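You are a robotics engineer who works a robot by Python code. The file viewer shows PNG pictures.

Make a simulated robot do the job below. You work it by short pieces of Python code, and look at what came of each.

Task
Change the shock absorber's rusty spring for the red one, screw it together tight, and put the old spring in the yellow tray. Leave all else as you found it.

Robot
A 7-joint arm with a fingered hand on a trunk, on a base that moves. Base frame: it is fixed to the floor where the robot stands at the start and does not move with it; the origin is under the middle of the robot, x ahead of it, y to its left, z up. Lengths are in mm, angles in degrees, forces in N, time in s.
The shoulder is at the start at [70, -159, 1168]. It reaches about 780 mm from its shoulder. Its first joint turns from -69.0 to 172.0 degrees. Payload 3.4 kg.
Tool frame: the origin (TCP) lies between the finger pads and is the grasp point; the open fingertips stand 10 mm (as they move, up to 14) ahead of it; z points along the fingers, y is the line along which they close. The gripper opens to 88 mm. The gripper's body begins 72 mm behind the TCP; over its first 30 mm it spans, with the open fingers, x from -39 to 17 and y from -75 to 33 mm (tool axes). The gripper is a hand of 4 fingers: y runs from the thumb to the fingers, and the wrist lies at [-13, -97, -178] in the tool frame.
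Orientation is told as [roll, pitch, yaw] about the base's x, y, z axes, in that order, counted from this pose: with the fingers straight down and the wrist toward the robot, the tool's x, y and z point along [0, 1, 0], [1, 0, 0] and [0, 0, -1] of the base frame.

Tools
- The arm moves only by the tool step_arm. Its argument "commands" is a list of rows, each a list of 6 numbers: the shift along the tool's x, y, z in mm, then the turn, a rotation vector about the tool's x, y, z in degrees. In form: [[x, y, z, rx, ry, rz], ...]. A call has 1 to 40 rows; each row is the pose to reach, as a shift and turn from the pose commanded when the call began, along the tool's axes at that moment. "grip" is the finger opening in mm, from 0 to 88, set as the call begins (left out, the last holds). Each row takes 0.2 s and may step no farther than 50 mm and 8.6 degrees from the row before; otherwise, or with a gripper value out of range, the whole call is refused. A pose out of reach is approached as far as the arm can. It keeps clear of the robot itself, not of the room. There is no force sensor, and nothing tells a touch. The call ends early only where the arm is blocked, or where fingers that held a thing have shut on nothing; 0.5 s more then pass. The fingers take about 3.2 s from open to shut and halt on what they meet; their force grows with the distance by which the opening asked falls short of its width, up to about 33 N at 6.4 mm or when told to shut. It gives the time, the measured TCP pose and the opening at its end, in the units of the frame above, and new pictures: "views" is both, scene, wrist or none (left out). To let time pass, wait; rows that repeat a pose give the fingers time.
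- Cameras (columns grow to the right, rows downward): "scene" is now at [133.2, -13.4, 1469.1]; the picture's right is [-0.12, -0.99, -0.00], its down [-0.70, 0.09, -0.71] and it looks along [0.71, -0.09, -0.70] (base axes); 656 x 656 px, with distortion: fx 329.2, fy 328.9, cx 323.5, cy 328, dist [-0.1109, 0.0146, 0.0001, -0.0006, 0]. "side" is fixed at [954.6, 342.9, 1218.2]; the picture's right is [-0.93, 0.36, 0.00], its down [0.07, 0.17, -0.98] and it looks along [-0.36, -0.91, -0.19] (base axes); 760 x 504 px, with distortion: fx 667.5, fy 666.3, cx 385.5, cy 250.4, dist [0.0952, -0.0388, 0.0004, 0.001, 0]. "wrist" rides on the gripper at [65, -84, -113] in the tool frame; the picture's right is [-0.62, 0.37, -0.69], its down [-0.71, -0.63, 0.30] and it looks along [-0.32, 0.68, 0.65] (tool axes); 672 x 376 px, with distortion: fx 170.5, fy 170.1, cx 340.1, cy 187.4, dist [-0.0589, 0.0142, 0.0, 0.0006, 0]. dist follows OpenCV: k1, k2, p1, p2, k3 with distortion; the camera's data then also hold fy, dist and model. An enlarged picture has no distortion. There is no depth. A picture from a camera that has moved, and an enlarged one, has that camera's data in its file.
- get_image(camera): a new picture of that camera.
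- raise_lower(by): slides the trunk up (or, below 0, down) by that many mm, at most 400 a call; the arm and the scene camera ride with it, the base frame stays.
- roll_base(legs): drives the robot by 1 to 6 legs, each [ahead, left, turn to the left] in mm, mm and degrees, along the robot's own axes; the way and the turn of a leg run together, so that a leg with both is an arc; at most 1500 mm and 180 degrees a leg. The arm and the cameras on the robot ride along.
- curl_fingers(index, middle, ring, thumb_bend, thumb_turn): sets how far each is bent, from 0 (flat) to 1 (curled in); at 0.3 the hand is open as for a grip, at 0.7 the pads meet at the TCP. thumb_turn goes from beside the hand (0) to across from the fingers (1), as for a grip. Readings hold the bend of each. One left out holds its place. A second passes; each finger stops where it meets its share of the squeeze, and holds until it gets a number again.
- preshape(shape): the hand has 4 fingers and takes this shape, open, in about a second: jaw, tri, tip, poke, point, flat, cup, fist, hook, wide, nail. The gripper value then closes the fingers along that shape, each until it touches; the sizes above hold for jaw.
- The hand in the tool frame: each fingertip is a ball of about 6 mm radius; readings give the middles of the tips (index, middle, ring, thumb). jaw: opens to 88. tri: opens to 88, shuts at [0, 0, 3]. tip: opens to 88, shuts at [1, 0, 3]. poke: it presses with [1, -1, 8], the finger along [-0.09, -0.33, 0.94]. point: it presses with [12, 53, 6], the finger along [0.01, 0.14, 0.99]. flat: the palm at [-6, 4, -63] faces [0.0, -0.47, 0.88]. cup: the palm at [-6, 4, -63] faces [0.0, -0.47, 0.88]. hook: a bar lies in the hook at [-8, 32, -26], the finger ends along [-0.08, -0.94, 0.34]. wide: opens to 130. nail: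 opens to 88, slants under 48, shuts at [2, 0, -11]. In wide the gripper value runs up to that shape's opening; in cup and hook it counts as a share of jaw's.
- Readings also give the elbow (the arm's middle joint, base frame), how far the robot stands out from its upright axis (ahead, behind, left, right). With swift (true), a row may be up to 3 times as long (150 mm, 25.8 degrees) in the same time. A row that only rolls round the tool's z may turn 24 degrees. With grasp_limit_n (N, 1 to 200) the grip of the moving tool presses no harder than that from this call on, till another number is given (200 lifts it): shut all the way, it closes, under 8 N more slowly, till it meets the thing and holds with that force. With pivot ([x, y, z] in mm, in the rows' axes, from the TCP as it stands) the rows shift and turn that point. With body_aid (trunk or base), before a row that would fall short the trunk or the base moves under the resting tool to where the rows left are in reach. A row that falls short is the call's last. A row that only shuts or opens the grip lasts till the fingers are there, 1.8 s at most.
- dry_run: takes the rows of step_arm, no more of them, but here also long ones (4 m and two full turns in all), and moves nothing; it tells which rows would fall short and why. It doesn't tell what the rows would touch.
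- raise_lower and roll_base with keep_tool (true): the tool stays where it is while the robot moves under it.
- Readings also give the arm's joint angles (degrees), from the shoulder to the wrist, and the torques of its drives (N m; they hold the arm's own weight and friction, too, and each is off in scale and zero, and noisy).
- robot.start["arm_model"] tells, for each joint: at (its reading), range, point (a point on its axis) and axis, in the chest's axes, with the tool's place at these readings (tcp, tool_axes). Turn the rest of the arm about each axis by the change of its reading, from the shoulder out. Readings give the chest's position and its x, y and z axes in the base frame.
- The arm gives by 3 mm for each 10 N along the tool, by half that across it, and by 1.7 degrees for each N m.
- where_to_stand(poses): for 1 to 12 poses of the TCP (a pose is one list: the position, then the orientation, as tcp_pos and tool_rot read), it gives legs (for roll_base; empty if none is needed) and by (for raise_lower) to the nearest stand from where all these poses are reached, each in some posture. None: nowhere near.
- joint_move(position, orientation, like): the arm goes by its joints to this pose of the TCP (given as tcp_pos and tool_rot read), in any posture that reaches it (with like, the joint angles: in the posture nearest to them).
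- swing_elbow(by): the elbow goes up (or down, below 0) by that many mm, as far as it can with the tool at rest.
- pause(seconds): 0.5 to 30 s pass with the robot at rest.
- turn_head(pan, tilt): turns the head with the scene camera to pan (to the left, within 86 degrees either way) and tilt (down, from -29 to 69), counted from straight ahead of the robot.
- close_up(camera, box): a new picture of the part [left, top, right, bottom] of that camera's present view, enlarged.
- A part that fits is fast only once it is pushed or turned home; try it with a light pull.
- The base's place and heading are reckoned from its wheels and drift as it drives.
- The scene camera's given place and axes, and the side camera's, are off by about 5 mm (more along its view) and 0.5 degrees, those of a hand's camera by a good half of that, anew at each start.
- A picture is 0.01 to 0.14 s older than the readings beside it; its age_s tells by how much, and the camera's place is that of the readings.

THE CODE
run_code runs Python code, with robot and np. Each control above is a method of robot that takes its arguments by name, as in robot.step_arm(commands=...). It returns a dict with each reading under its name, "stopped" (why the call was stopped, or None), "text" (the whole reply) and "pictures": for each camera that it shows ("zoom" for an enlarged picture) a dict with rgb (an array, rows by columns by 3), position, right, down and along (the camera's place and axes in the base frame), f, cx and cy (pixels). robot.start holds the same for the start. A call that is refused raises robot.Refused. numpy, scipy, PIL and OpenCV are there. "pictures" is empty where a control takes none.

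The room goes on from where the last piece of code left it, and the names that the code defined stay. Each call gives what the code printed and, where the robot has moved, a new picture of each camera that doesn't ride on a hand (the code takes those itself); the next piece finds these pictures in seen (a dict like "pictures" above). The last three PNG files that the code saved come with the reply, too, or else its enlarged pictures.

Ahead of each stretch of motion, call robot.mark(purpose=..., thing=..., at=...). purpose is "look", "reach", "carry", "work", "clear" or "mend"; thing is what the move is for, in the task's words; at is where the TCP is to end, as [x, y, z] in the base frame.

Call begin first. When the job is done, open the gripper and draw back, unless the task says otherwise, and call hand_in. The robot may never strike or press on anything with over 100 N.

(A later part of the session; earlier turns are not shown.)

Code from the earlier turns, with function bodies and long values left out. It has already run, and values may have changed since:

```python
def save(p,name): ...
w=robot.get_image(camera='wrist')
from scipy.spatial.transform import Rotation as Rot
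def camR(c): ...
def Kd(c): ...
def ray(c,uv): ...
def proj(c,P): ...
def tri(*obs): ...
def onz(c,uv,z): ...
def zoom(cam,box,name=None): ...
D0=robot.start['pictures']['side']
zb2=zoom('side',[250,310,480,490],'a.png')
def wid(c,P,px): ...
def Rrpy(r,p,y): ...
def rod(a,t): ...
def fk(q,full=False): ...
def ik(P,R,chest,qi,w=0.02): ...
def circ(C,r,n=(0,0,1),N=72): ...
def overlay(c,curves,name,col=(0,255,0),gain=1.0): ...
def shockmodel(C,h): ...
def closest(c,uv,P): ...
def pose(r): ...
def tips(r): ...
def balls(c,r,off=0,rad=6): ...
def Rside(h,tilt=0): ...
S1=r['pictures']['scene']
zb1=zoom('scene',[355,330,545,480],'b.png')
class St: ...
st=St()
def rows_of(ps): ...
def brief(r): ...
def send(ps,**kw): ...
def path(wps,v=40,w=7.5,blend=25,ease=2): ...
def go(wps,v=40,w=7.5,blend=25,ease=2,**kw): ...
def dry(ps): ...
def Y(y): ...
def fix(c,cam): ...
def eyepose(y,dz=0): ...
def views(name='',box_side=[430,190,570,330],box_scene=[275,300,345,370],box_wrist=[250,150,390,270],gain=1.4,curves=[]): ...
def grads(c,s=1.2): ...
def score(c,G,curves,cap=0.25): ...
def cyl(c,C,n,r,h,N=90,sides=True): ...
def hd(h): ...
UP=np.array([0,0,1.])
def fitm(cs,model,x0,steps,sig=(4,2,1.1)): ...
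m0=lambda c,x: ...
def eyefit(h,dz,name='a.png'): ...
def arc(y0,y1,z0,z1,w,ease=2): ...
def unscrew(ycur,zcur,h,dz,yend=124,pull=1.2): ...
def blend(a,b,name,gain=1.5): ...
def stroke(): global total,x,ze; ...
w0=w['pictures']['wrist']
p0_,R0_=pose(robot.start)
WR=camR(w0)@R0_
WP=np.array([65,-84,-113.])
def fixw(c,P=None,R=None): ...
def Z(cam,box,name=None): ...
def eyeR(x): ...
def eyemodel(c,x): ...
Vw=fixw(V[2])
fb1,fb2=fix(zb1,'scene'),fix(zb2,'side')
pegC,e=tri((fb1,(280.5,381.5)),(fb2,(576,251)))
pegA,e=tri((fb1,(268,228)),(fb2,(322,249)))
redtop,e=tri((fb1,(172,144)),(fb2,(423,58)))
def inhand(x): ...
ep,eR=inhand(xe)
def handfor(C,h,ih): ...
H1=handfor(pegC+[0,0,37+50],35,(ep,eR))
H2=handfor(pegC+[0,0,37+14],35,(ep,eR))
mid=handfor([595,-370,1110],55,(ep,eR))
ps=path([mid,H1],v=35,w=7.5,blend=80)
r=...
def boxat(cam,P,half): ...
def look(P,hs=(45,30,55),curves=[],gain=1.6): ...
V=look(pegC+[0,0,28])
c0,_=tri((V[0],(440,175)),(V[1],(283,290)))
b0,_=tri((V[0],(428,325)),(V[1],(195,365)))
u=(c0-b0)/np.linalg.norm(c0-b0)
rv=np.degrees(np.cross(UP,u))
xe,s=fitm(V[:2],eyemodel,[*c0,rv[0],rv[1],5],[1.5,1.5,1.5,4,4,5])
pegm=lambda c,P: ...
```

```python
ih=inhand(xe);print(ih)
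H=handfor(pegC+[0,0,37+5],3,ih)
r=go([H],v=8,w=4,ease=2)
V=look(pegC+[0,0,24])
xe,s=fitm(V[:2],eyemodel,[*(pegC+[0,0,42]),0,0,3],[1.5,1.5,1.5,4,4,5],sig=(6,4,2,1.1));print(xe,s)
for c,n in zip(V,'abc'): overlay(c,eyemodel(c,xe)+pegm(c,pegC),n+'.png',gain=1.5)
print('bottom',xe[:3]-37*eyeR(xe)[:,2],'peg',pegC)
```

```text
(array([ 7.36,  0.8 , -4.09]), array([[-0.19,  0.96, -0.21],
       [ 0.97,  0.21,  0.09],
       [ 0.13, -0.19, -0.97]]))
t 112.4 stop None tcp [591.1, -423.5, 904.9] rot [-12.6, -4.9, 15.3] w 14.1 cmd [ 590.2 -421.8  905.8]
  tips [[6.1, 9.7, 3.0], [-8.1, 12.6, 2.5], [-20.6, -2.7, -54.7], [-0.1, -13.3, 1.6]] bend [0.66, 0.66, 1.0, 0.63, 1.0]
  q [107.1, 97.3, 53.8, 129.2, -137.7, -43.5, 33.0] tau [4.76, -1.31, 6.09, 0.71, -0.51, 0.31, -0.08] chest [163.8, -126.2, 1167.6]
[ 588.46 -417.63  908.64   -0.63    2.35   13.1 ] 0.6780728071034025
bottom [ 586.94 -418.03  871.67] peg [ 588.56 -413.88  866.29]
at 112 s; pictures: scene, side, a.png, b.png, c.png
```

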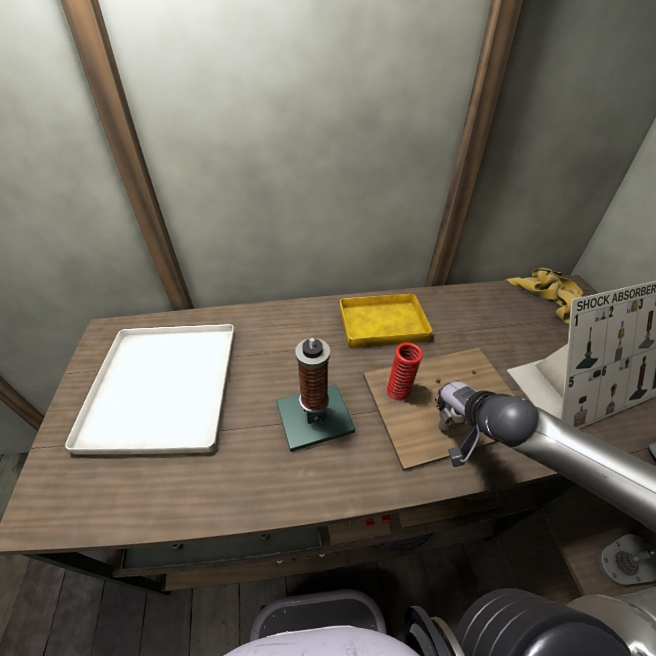

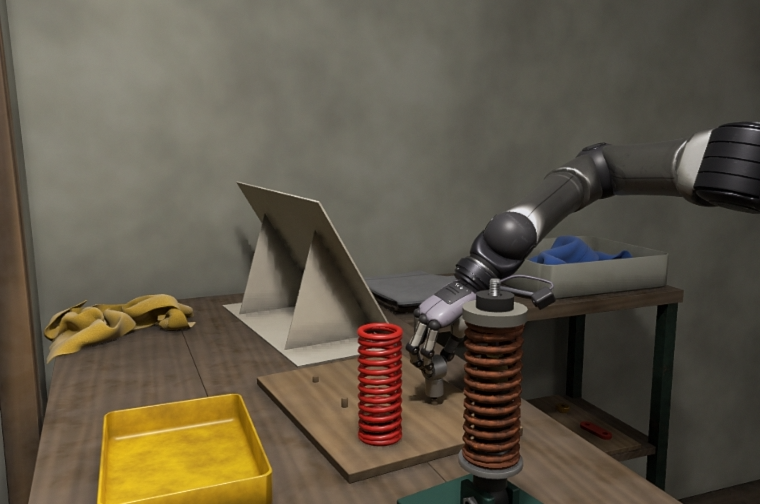

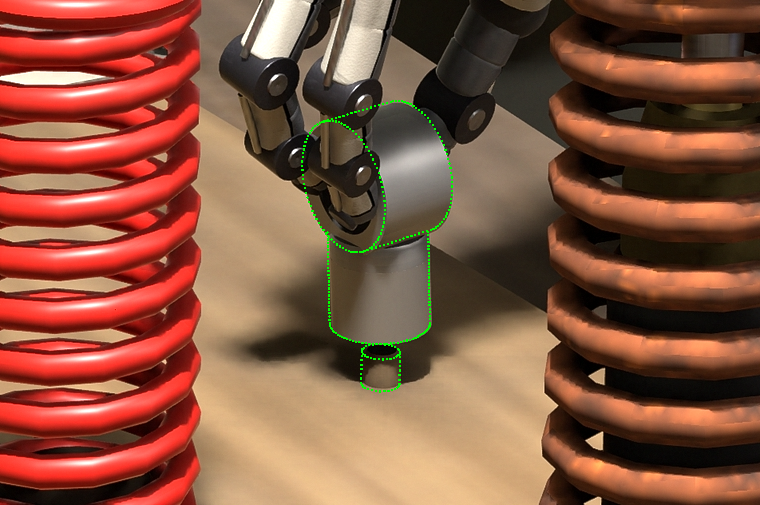

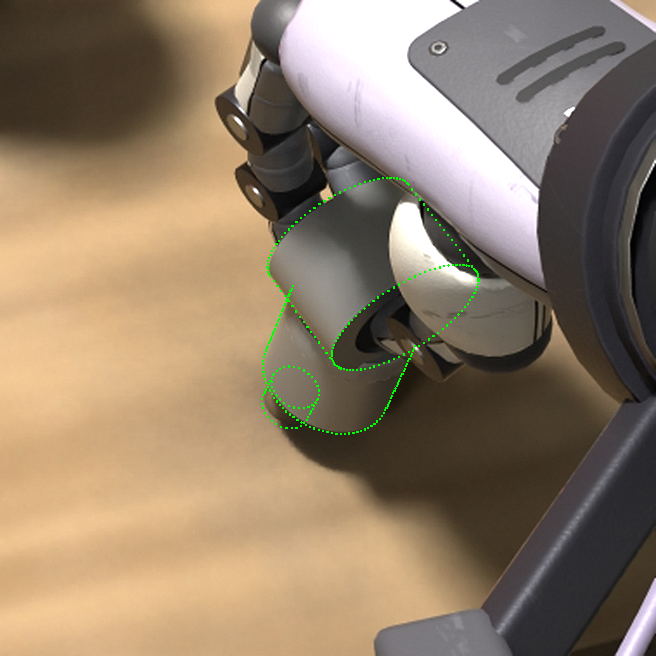

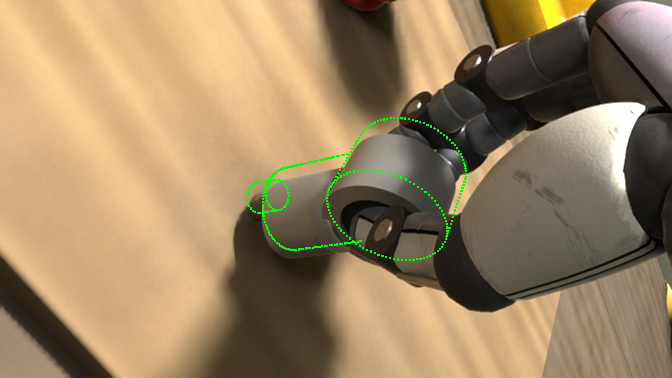

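```python
ih=inhand(xe)
pC=pegC+[-0.2,-0.3,0]
H=handfor(pC+[0,0,37+1],13,ih)
r=go([H],v=4,w=2,ease=1)
V=look(pegC+[0,0,24])
xe,s=fitm(V[:2],eyemodel,[*(pegC+[0,0,38]),0,0,13],[1.5,1.5,1.5,4,4,5],sig=(6,4,2,1.1));print(xe,s)
for c,n in zip(V,'abc'): overlay(c,eyemodel(c,xe)+pegm(c,pegC),n+'.png',gain=1.5)
print('bottom',xe[:3]-37*eyeR(xe)[:,2],'peg',pC)
```

```text
t 113.4 stop None tcp [589.1, -419.1, 901.3] rot [-12.4, -7.3, 15.4] w 14.1 cmd [ 590.2 -418.3  901.5]
  tips [[6.1, 9.7, 3.0], [-8.1, 12.6, 2.5], [-20.6, -2.7, -54.7], [-1.0, -12.7, 2.9]] bend [0.67, 0.66, 1.0, 0.63, 1.0]
  q [106.8, 97.9, 52.1, 129.9, -142.8, -41.1, 36.9] tau [3.58, -0.5, 5.76, 1.06, -0.52, 0.43, -0.07] chest [163.8, -126.2, 1167.6]
[ 589.29 -413.83  904.84    0.23    1.36   15.09] 0.6416759641343122
bottom [ 588.41 -413.68  867.85] peg [ 588.36 -414.18  866.29]
at 113 s; pictures: scene, side, a.png, b.png, c.png
```

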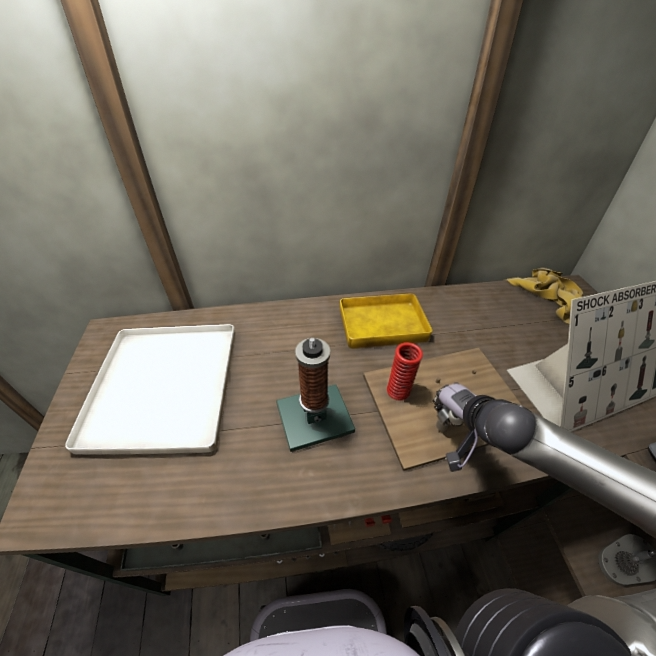

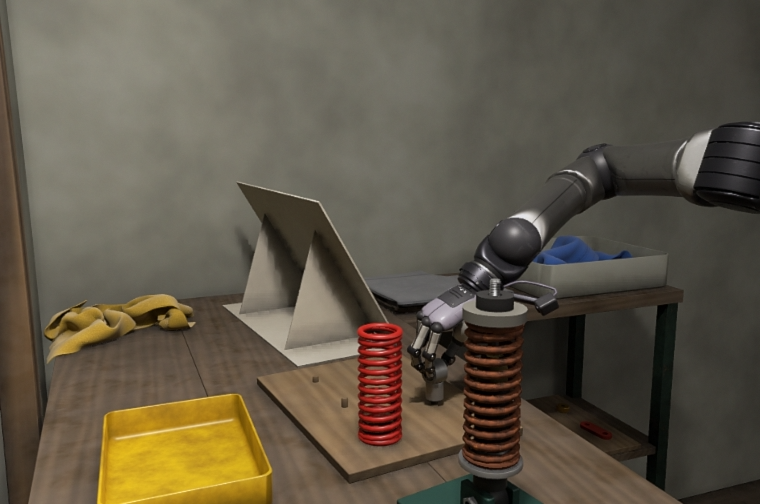

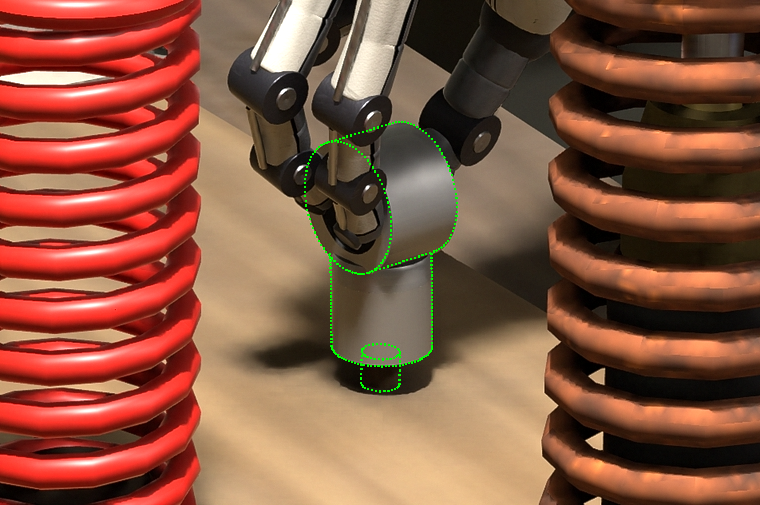

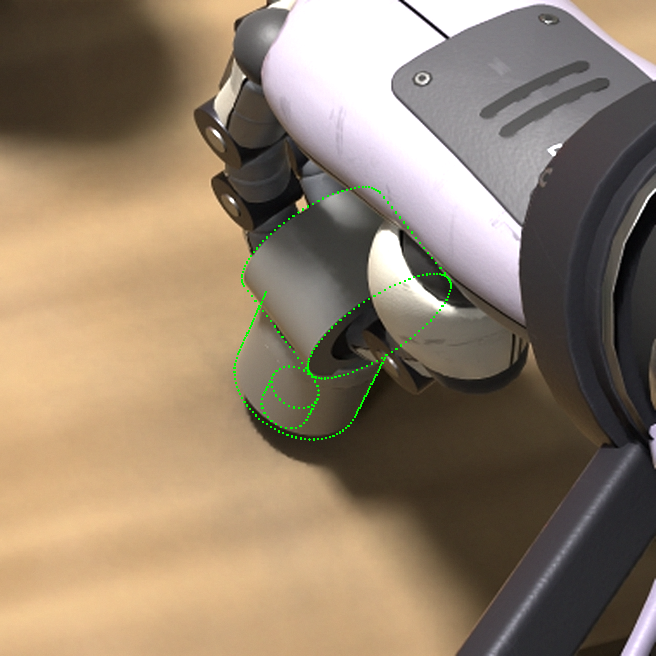

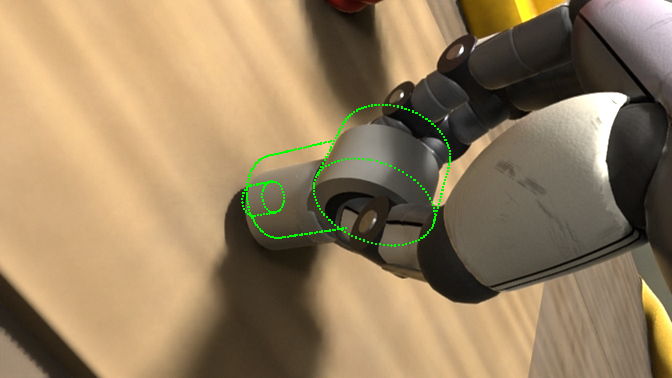

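```python
r=go([(st.P+[0,-0.4,-2],st.R),(st.P+[-0.2,-0.4,-9.7],st.R)],v=3,ease=1,blend=1)
V=look(pegC+[0,0,24])
xe,s=fitm(V[:2],eyemodel,[*(pegC+[0,0,30]),0,0,15],[1.5,1.5,1.5,4,4,5],sig=(6,4,2,1.1));print(xe,s)
for c,n in zip(V[:2],'abc'): overlay(c,eyemodel(c,xe)+pegm(c,pegC),n+'.png',gain=1.5)
print('bottom',xe[:3]-37*eyeR(xe)[:,2],'peg',pC)
```

```text
t 114.9 stop None tcp [589.1, -419.1, 894.1] rot [-12.4, -7.3, 15.4] w 14.1 cmd [ 590.  -418.7  891.8]
  tips [[6.1, 9.7, 3.0], [-8.1, 12.6, 2.5], [-20.6, -2.7, -54.7], [-1.0, -12.7, 2.9]] bend [0.67, 0.66, 1.0, 0.63, 1.0]
  q [106.4, 97.3, 50.6, 129.1, -145.1, -39.7, 38.7] tau [3.54, -1.47, 5.32, 0.33, -0.52, 0.39, -0.09] chest [163.7, -126.1, 1167.6]
[ 588.41 -414.59  896.28    0.61    1.08   15.  ] 0.633975788819332
bottom [ 587.72 -414.19  859.29] peg [ 588.36 -414.18  866.29]
at 115 s; pictures: scene, side, c.png, a.png, b.png
```

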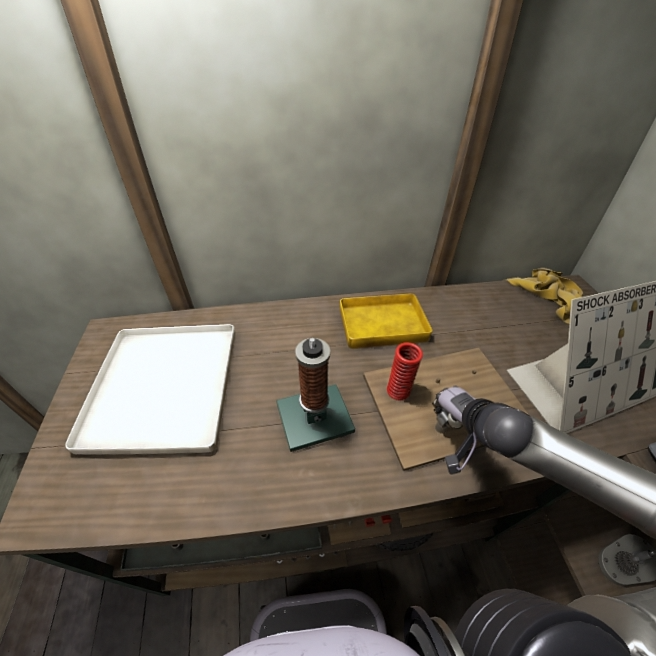

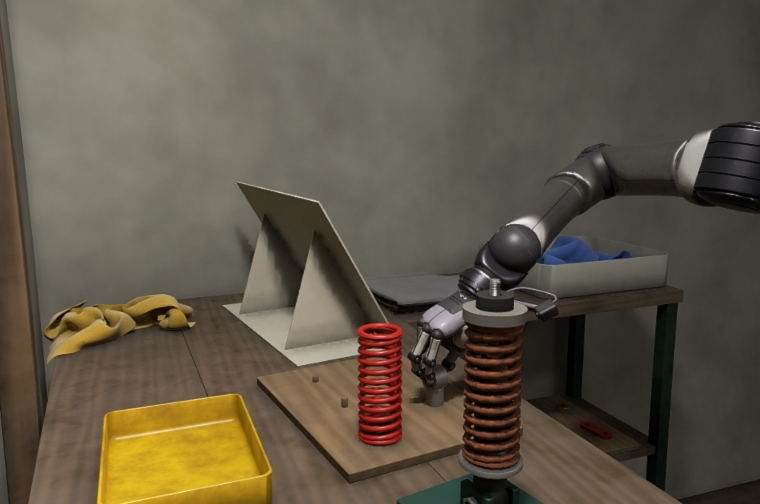

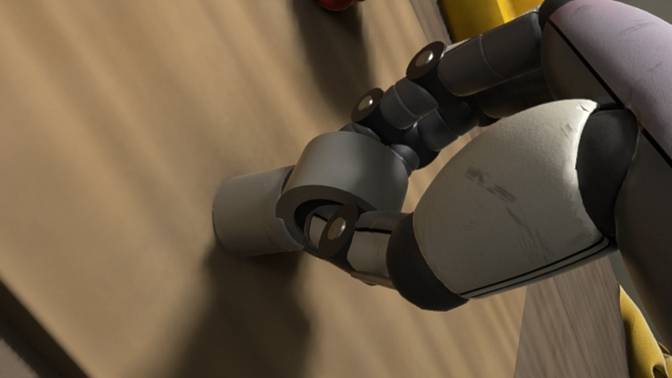

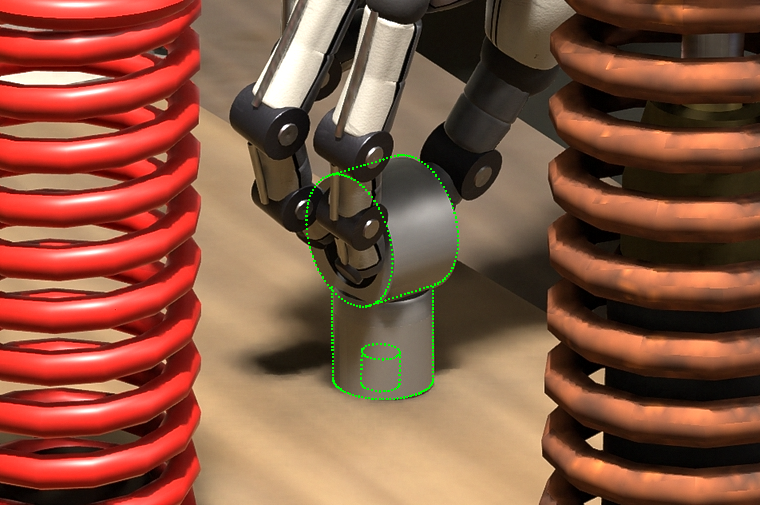

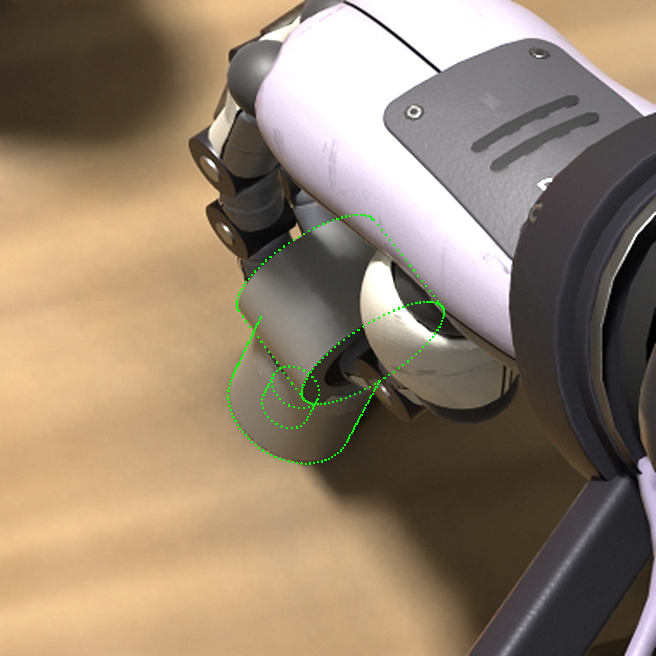

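```python
eye_rel=(st.P.copy(),st.R.copy(),xe.copy())
Vt=[Z('side',[445,260,545,340]),Z('scene',[283,322,343,382])]
def tiltn(x): return Rot.from_rotvec(np.radians([x[3],x[4],0])).as_matrix()[:,2] if len(x)>3 else UP
ringm=lambda c,x:cyl(c,x[:3],tiltn(x),16.8,12)
seatm=lambda c,x:cyl(c,x[:3],tiltn(x),28.5,9.7,N=140)
rodm=lambda c,x:cyl(c,np.array(x[:3])-[0,0,7],UP,4.9,12,N=50)[2:]+[circ(x[:3],3.9,N=30)]
ring0,s=fitm(Vt,ringm,[652.7,-161,1069.3],[1,1,1]);print(ring0,s)
seat0,s=fitm(Vt,seatm,[652.7,-161,1058.5],[1,1,1]);print(seat0,s)
rod0,s=fitm(Vt,rodm,[652.7,-161,1089.3],[1,1,1],sig=(2,1.1));print(rod0,s)
for c,n in zip(Vt,'ab'): overlay(c,ringm(c,ring0)+seatm(c,seat0)+rodm(c,rod0),n+'.png',gain=1.6)
robot.mark(purpose='clear',thing="top eye",at=[590,-410,950])
r=send([(st.P,st.R)],grip=52)
robot.mark(purpose='reach',thing="black ring on the shock absorber",at=[653,-161,1074])
r=go([(st.P-st.R[:,2]*70,st.R),([600,-330,1135],Y(15)),([653,-161,1135],Y(15)),([ring0[0]+.5,ring0[1],1092],Y(15))],v=38,blend=45)
zc_=Z('wrist',boxat('wrist',ring0+[0,0,10],60));overlay(zc_,ringm(zc_,ring0)+seatm(zc_,seat0)+rodm(zc_,rod0),'c.png')
```

```text
[ 652.6  -161.49 1069.63] 0.7791318453701083
[ 652.59 -161.49 1058.75] 0.7389311207565994
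[ 652.44 -161.34 1089.95] 0.7584353800765364
t 116.4 stop None tcp [589.1, -419.2, 893.9] rot [-12.4, -7.2, 15.4] w 50.8 cmd [ 590.  -418.7  891.8]
  tips [[7.5, 31.2, 2.5], [-7.8, 32.2, 3.9], [-20.7, -6.9, -47.0], [-0.3, -32.7, 2.4]] bend [0.47, 0.47, 0.96, 0.48, 1.0]
  q [106.4, 97.3, 50.6, 129.1, -145.1, -39.7, 38.8] tau [3.98, -0.94, 5.63, 0.81, -0.36, 0.28, -0.13] chest [163.6, -126.1, 1167.6]
t 120.0 stop None tcp [653.8, -161.7, 1091.1] rot [0.0, -0.1, 15.1] w 51.0 cmd [ 653.1 -161.5 1092. ]
  tips [[7.5, 31.4, 2.5], [-7.8, 32.2, 3.9], [-20.7, -6.9, -47.0], [-0.3, -32.7, 2.4]] bend [0.47, 0.47, 0.95, 0.48, 1.0]
  q [118.6, 44.8, 77.1, 115.0, -100.0, -67.4, 59.3] tau [9.52, 0.74, 5.35, -1.82, -0.52, 0.28, -0.1] chest [163.7, -123.4, 1168.1]
at 120 s; pictures: scene, side, a.png, b.png, c.png
```

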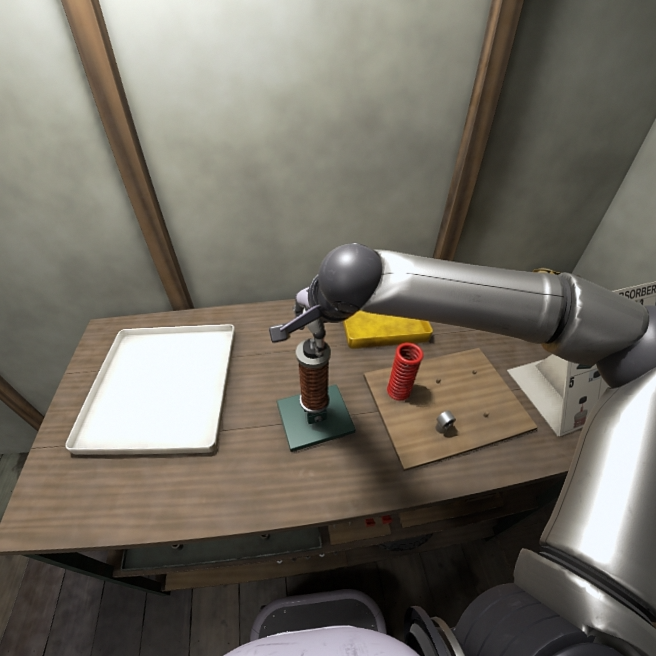

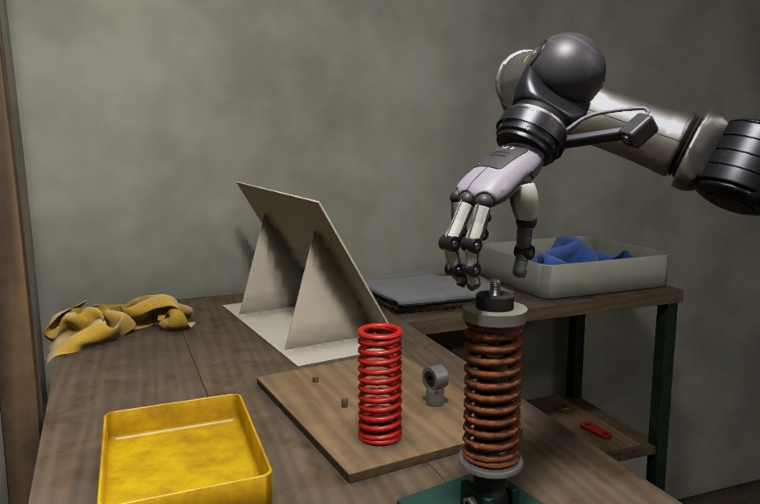

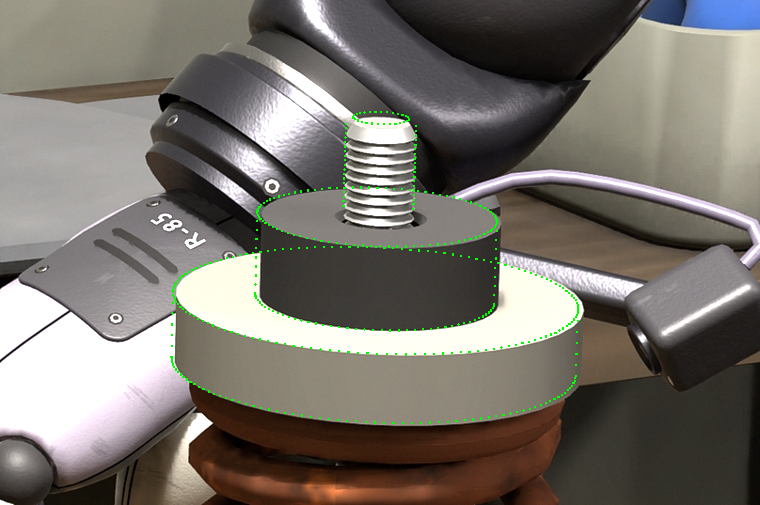

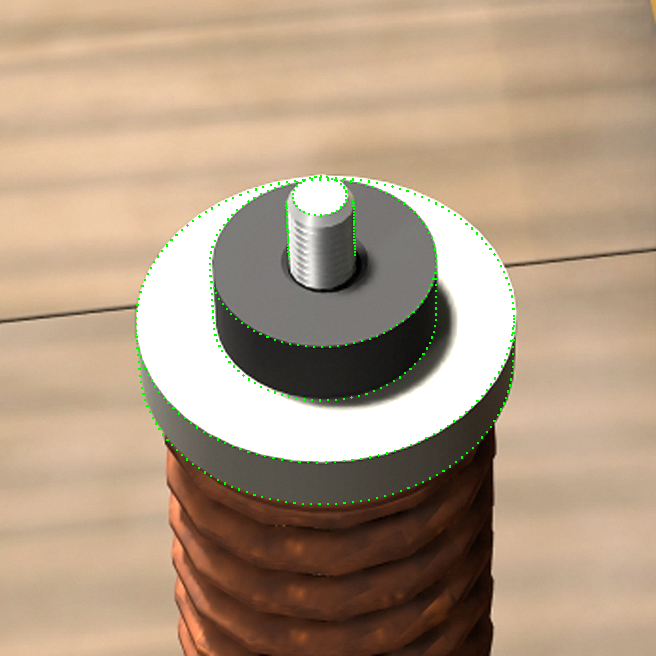

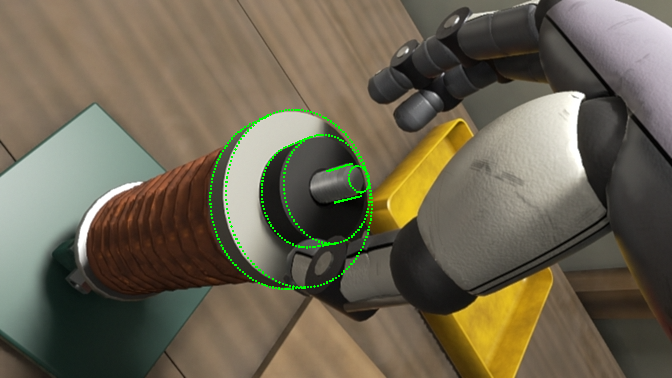

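```python
r=go([([ring0[0],ring0[1],1073.6],Y(15))],v=9,ease=1)
r=send([(st.P,st.R)],grip=0,grasp_limit_n=8)
ring_grip=(st.P.copy(),st.R.copy())
V=look(ring0+[0,0,8],hs=(50,32,55))
```

```text
t 121.9 stop None tcp [653.8, -162.9, 1072.7] rot [0.0, -0.1, 15.1] w 51.0 cmd [ 652.6 -161.5 1073.6]
  tips [[7.5, 31.4, 2.5], [-7.8, 32.2, 3.9], [-20.7, -6.9, -47.0], [-0.3, -32.7, 2.4]] bend [0.47, 0.47, 0.95, 0.48, 1.0]
  q [117.4, 45.2, 75.3, 116.6, -102.7, -65.8, 61.3] tau [10.42, 1.07, 5.97, -1.64, -0.44, 0.13, -0.07] chest [163.7, -123.4, 1168.1]
t 124.0 stop None tcp [653.8, -162.8, 1072.9] rot [0.0, -0.1, 15.1] w 25.6 cmd [ 652.6 -161.5 1073.6]
  tips [[6.2, 18.0, 2.8], [-7.1, 18.3, 2.8], [-21.3, -5.9, -52.1], [-0.2, -20.9, 3.1]] bend [0.59, 0.58, 0.99, 0.57, 1.0]
  q [117.4, 45.2, 75.3, 116.6, -102.7, -65.8, 61.3] tau [9.33, 0.19, 5.55, -2.24, -0.41, 0.08, -0.15] chest [163.7, -123.3, 1168.1]
at 124 s; pictures: scene, side, a.png, b.png, c.png
```

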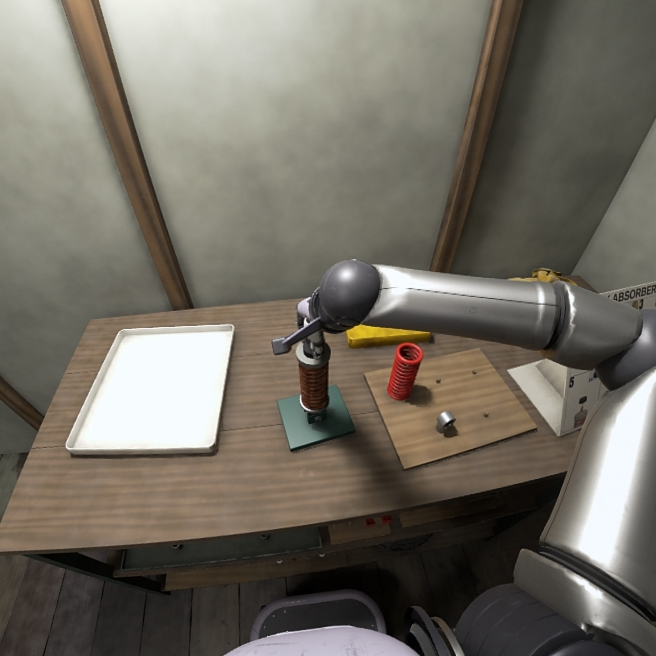

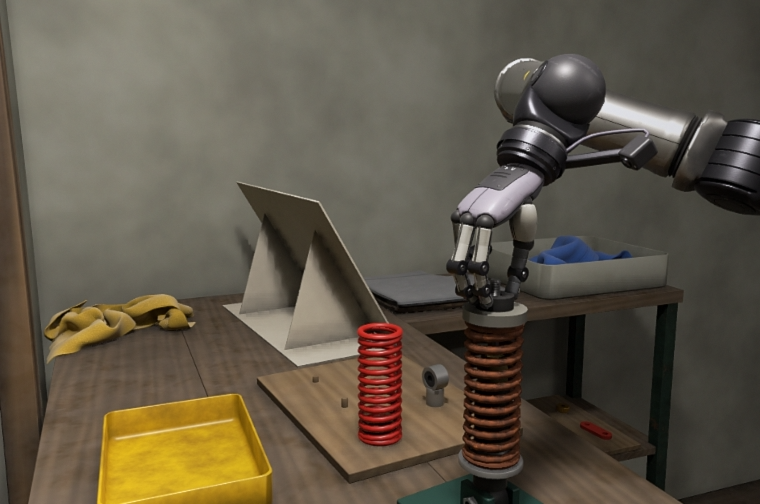

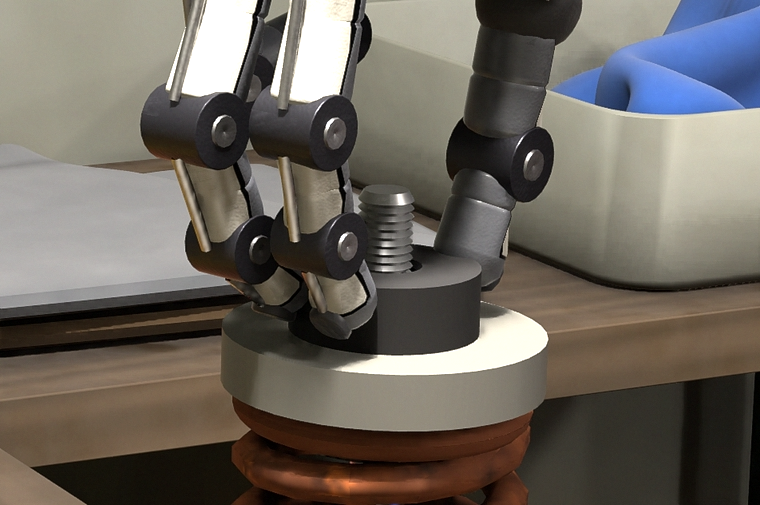

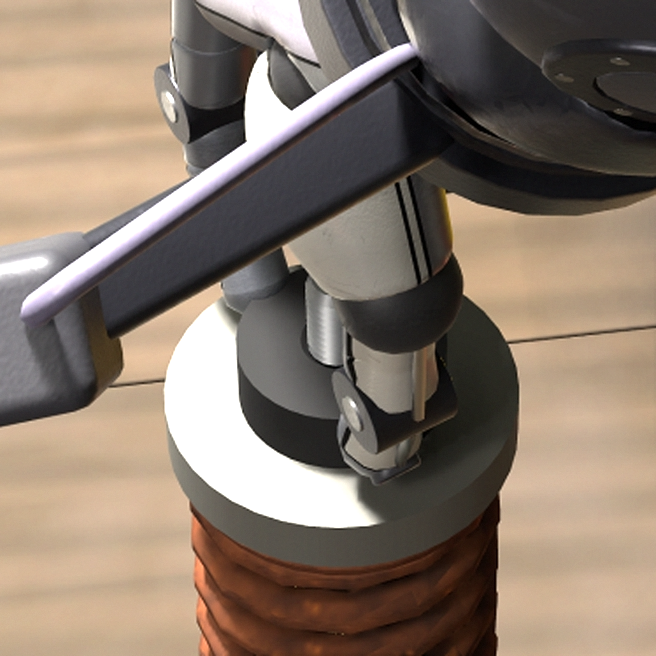

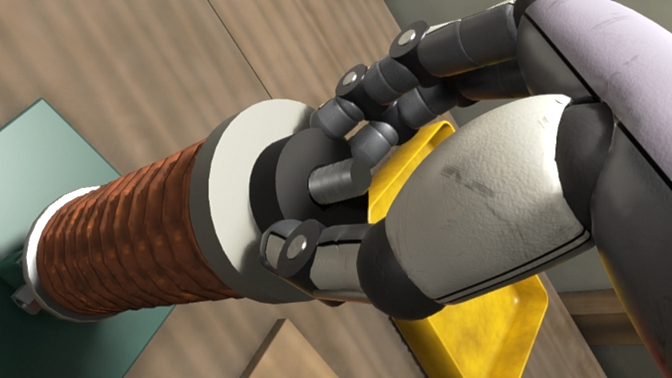

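```python
robot.mark(purpose='carry',thing="black ring, to the parts board",at=[690,-510,866])
r=go([(st.P+[0,0,42],st.R)],v=7,ease=2)
V=look(ring0+[0,0,25],hs=(55,35,55))
xr,s=fitm(V,ringm,[*(ring0+[0,0,42]),0,0],[1,1,1,3,3]);print(xr,s)
for c,n in zip(V,'abc'): overlay(c,ringm(c,xr),n+'.png',gain=1.5)
```

```text
t 126.1 stop None tcp [653.2, -161.9, 1115.2] rot [0.0, -0.1, 15.2] w 26.4 cmd [ 652.6 -161.5 1115.6]
  tips [[6.2, 18.0, 2.8], [-7.1, 18.3, 2.8], [-20.7, -4.3, -55.5], [0.0, -21.3, 2.1]] bend [0.59, 0.58, 1.0, 0.57, 1.0]
  q [120.6, 44.5, 78.9, 113.5, -96.6, -69.5, 57.4] tau [10.09, 0.72, 5.75, -2.46, -0.38, 0.18, -0.16] chest [163.7, -123.5, 1168.0]
[ 652.61 -161.52 1109.83    2.27    0.52] 0.6672433421543794
at 126 s; pictures: scene, side, a.png, b.png, c.png
```

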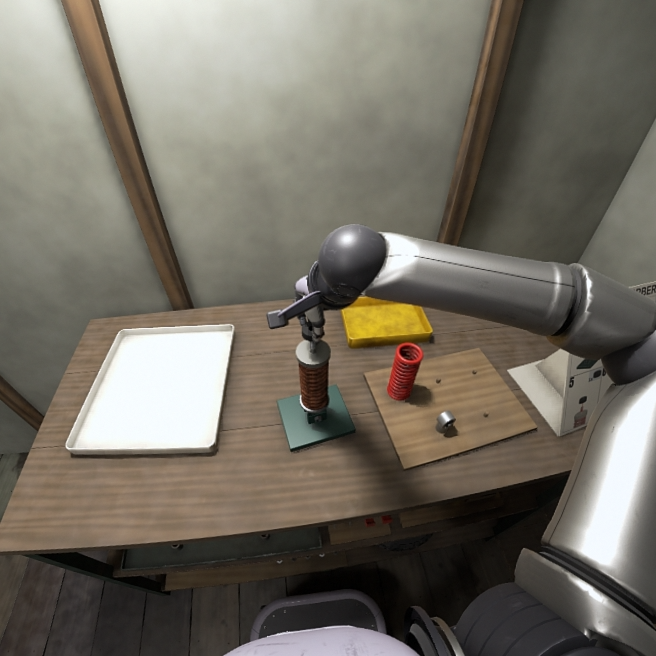

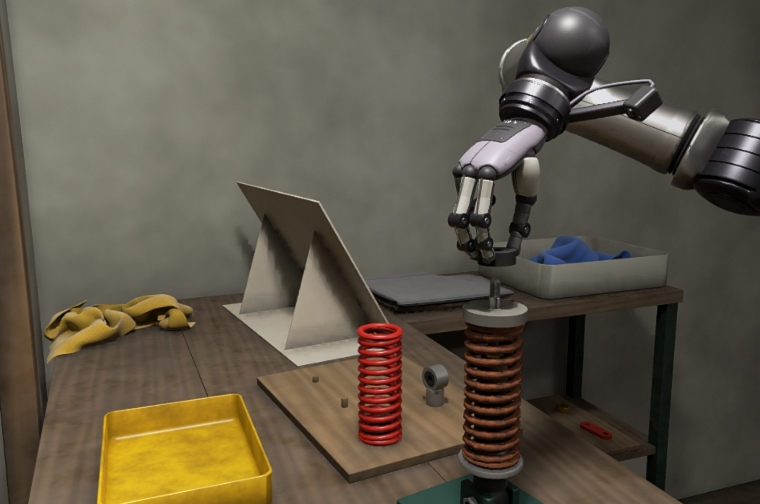

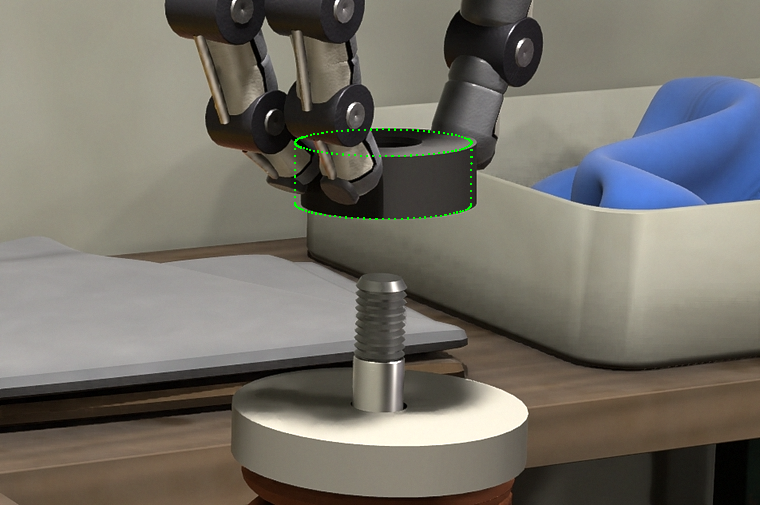

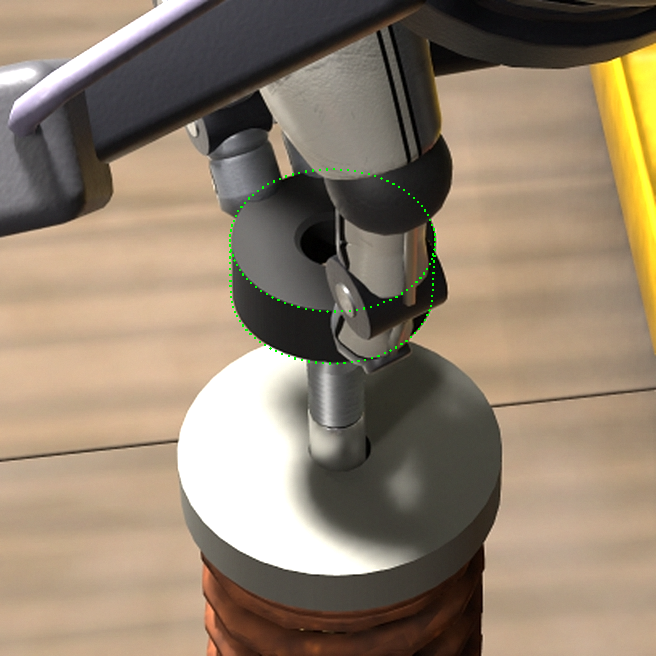

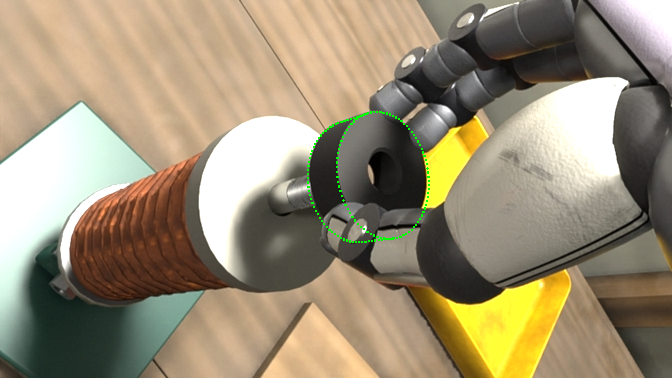

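```python
dzr=xr[2]-st.P[2]
r=go([([700,-420,1110],Y(12)),([742,-500,990],Y(10)),([742,-500,858.6+6-dzr+8],Y(10))],v=36,blend=70,ease=3)
V=look([742,-500,875],hs=(40,28,55))
xr,s=fitm(V[:2],ringm,[742,-500,872.6,0,0],[2,2,2,3,3],sig=(8,4,2,1.1));print(xr,s)
xw,s=fitm(V[2:],ringm,[742,-500,872.6],[1,1,1]);print(xw,s)
for c,n in zip(V,'abc'): overlay(c,ringm(c,xr)+pegm(c,pegA),n+'.png',gain=1.5)
```

```text
t 130.3 stop None tcp [742.5, -502.3, 879.8] rot [-0.1, 0.2, 9.9] w 25.7 cmd [ 742.  -500.   878.4]
  tips [[8.2, 16.8, 4.4], [-7.1, 18.3, 2.8], [-20.7, -4.3, -55.5], [0.0, -21.3, 2.1]] bend [0.59, 0.58, 1.0, 0.57, 1.0]
  q [90.8, 65.9, 67.7, 72.4, -78.0, -32.9, -8.0] tau [9.26, 0.94, 6.0, -1.45, 0.01, 0.43, -0.17] chest [162.8, -126.3, 1166.4]
[ 741.95 -497.34  873.06    3.79    2.64] 0.439732412544105
[ 746.3  -500.5   867.67] 0.727266322839907
at 130 s; pictures: scene, side, a.png, b.png, c.png
```

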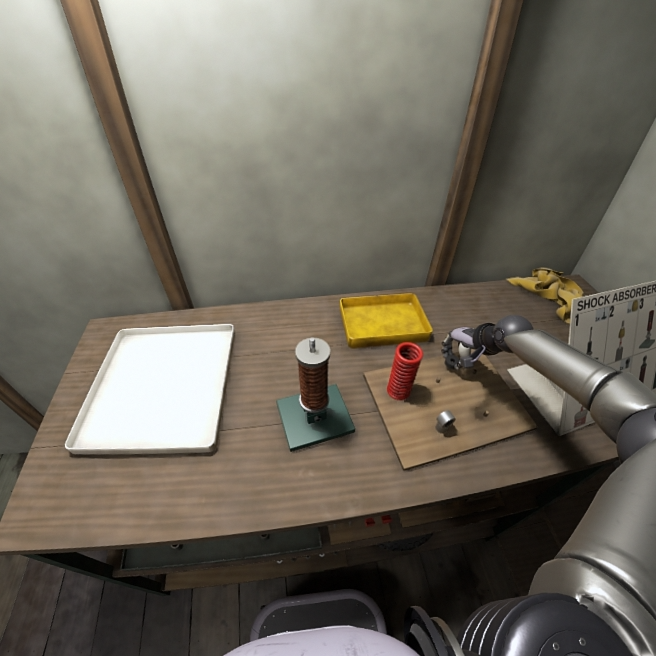

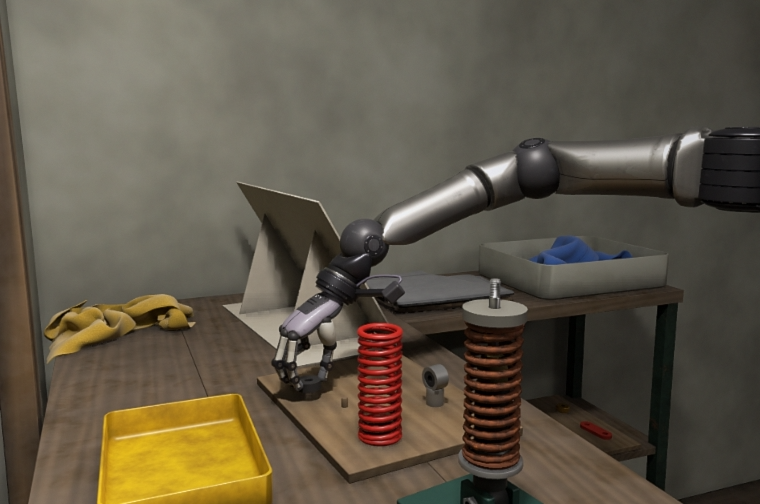

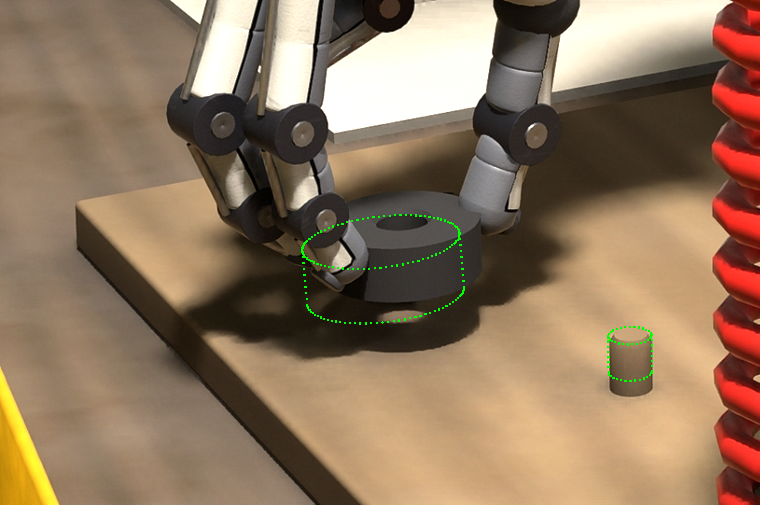

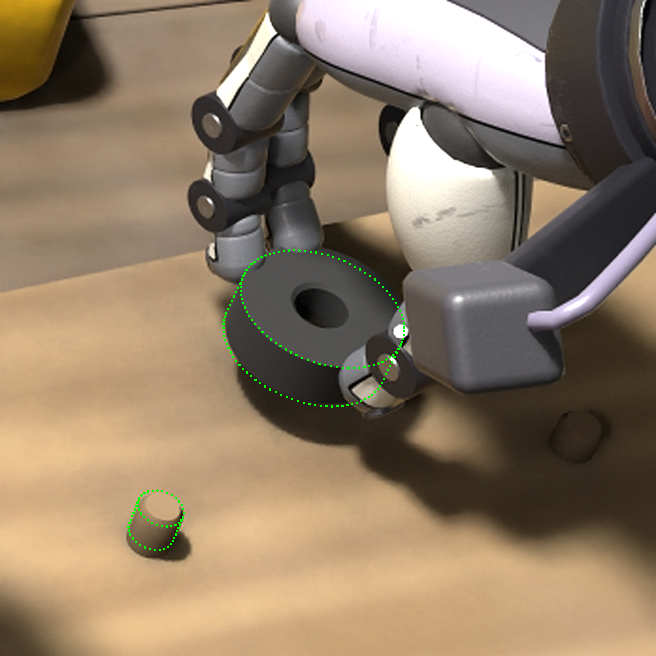

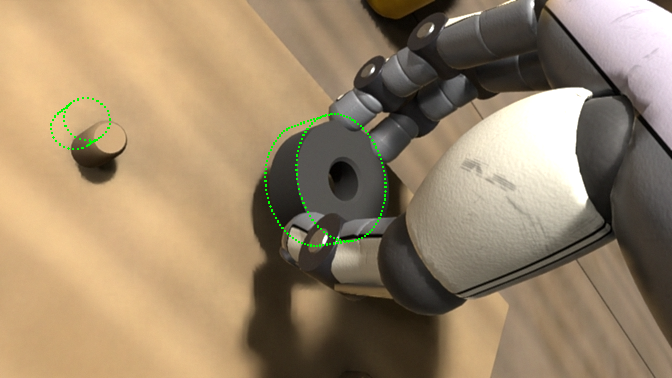

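```python
t,e=tri((V[0],(402,221)),(V[1],(320,305)));print(t,e)
xr,s=fitm(V[:2],ringm,[*(t-[0,0,6]),0,0],[1,1,1,3,3],sig=(2,1.1));print(xr,s)
gap=xr[2]-6-858.7;print('gap',gap)
assert 6<gap<14
r=go([(st.P-[0,0,gap+0.5],st.R)],v=4,ease=1)
V=look([742,-500,870],hs=(40,28,55))
xr,s=fitm(V[:2],ringm,[*(xr[:3]-[0,0,gap]),0,0],[1,1,1,3,3],sig=(2,1.1));print(xr,s)
```

```text
[ 738.62 -493.99  884.71] [0.19, 0.19]
[ 738.53 -494.5   878.86    0.82    0.84] 0.6688622870574106
gap 14.156335790690719
Traceback (most recent call last):
  File "code36", line 5, in <module>
    assert 6<gap<14
           ^^^^^^^^
AssertionError
at 130 s; pictures: none, as the robot has not moved
```

```python
a,e=tri((V[0],(630.5,387.5)),(V[1],(150,539)));print(a,e)
b,e=tri((fb1,(402,130)),(fb2,(76,190)));print(b,e)
gap=xr[2]-6-a[2];print(gap)
r=go([(st.P-[0,0,min(gap,14.2)+0.3],st.R)],v=4,ease=1)
V=look([742,-500,870],hs=(40,28,55))
xr,s=fitm(V[:2],ringm,[*(xr[:3]-[0,0,gap]),0,0],[1,1,1,3,3],sig=(2,1.1));print(xr,s)
```

```text
[ 702.31 -449.34  859.45] [0.41, 0.41]
[ 789.14 -596.26  858.51] [0.12, 0.12]
13.403938088780706
t 131.6 stop None tcp [741.9, -501.9, 866.6] rot [-0.1, 0.2, 9.9] w 25.7 cmd [ 742.  -500.   864.7]
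  tips [[8.2, 16.8, 4.4], [-7.1, 18.3, 2.8], [-20.7, -4.3, -55.5], [0.0, -21.3, 2.1]] bend [0.59, 0.58, 1.0, 0.57, 1.0]
  q [89.1, 65.0, 67.3, 71.3, -76.8, -31.0, -8.9] tau [9.39, 1.37, 5.22, -0.85, -0.18, 0.43, -0.1] chest [162.8, -126.2, 1166.4]
[ 738.52 -494.56  865.45    0.33    1.18] 0.7115399656894621
at 132 s; pictures: scene, side, a.png, b.png, c.png
```

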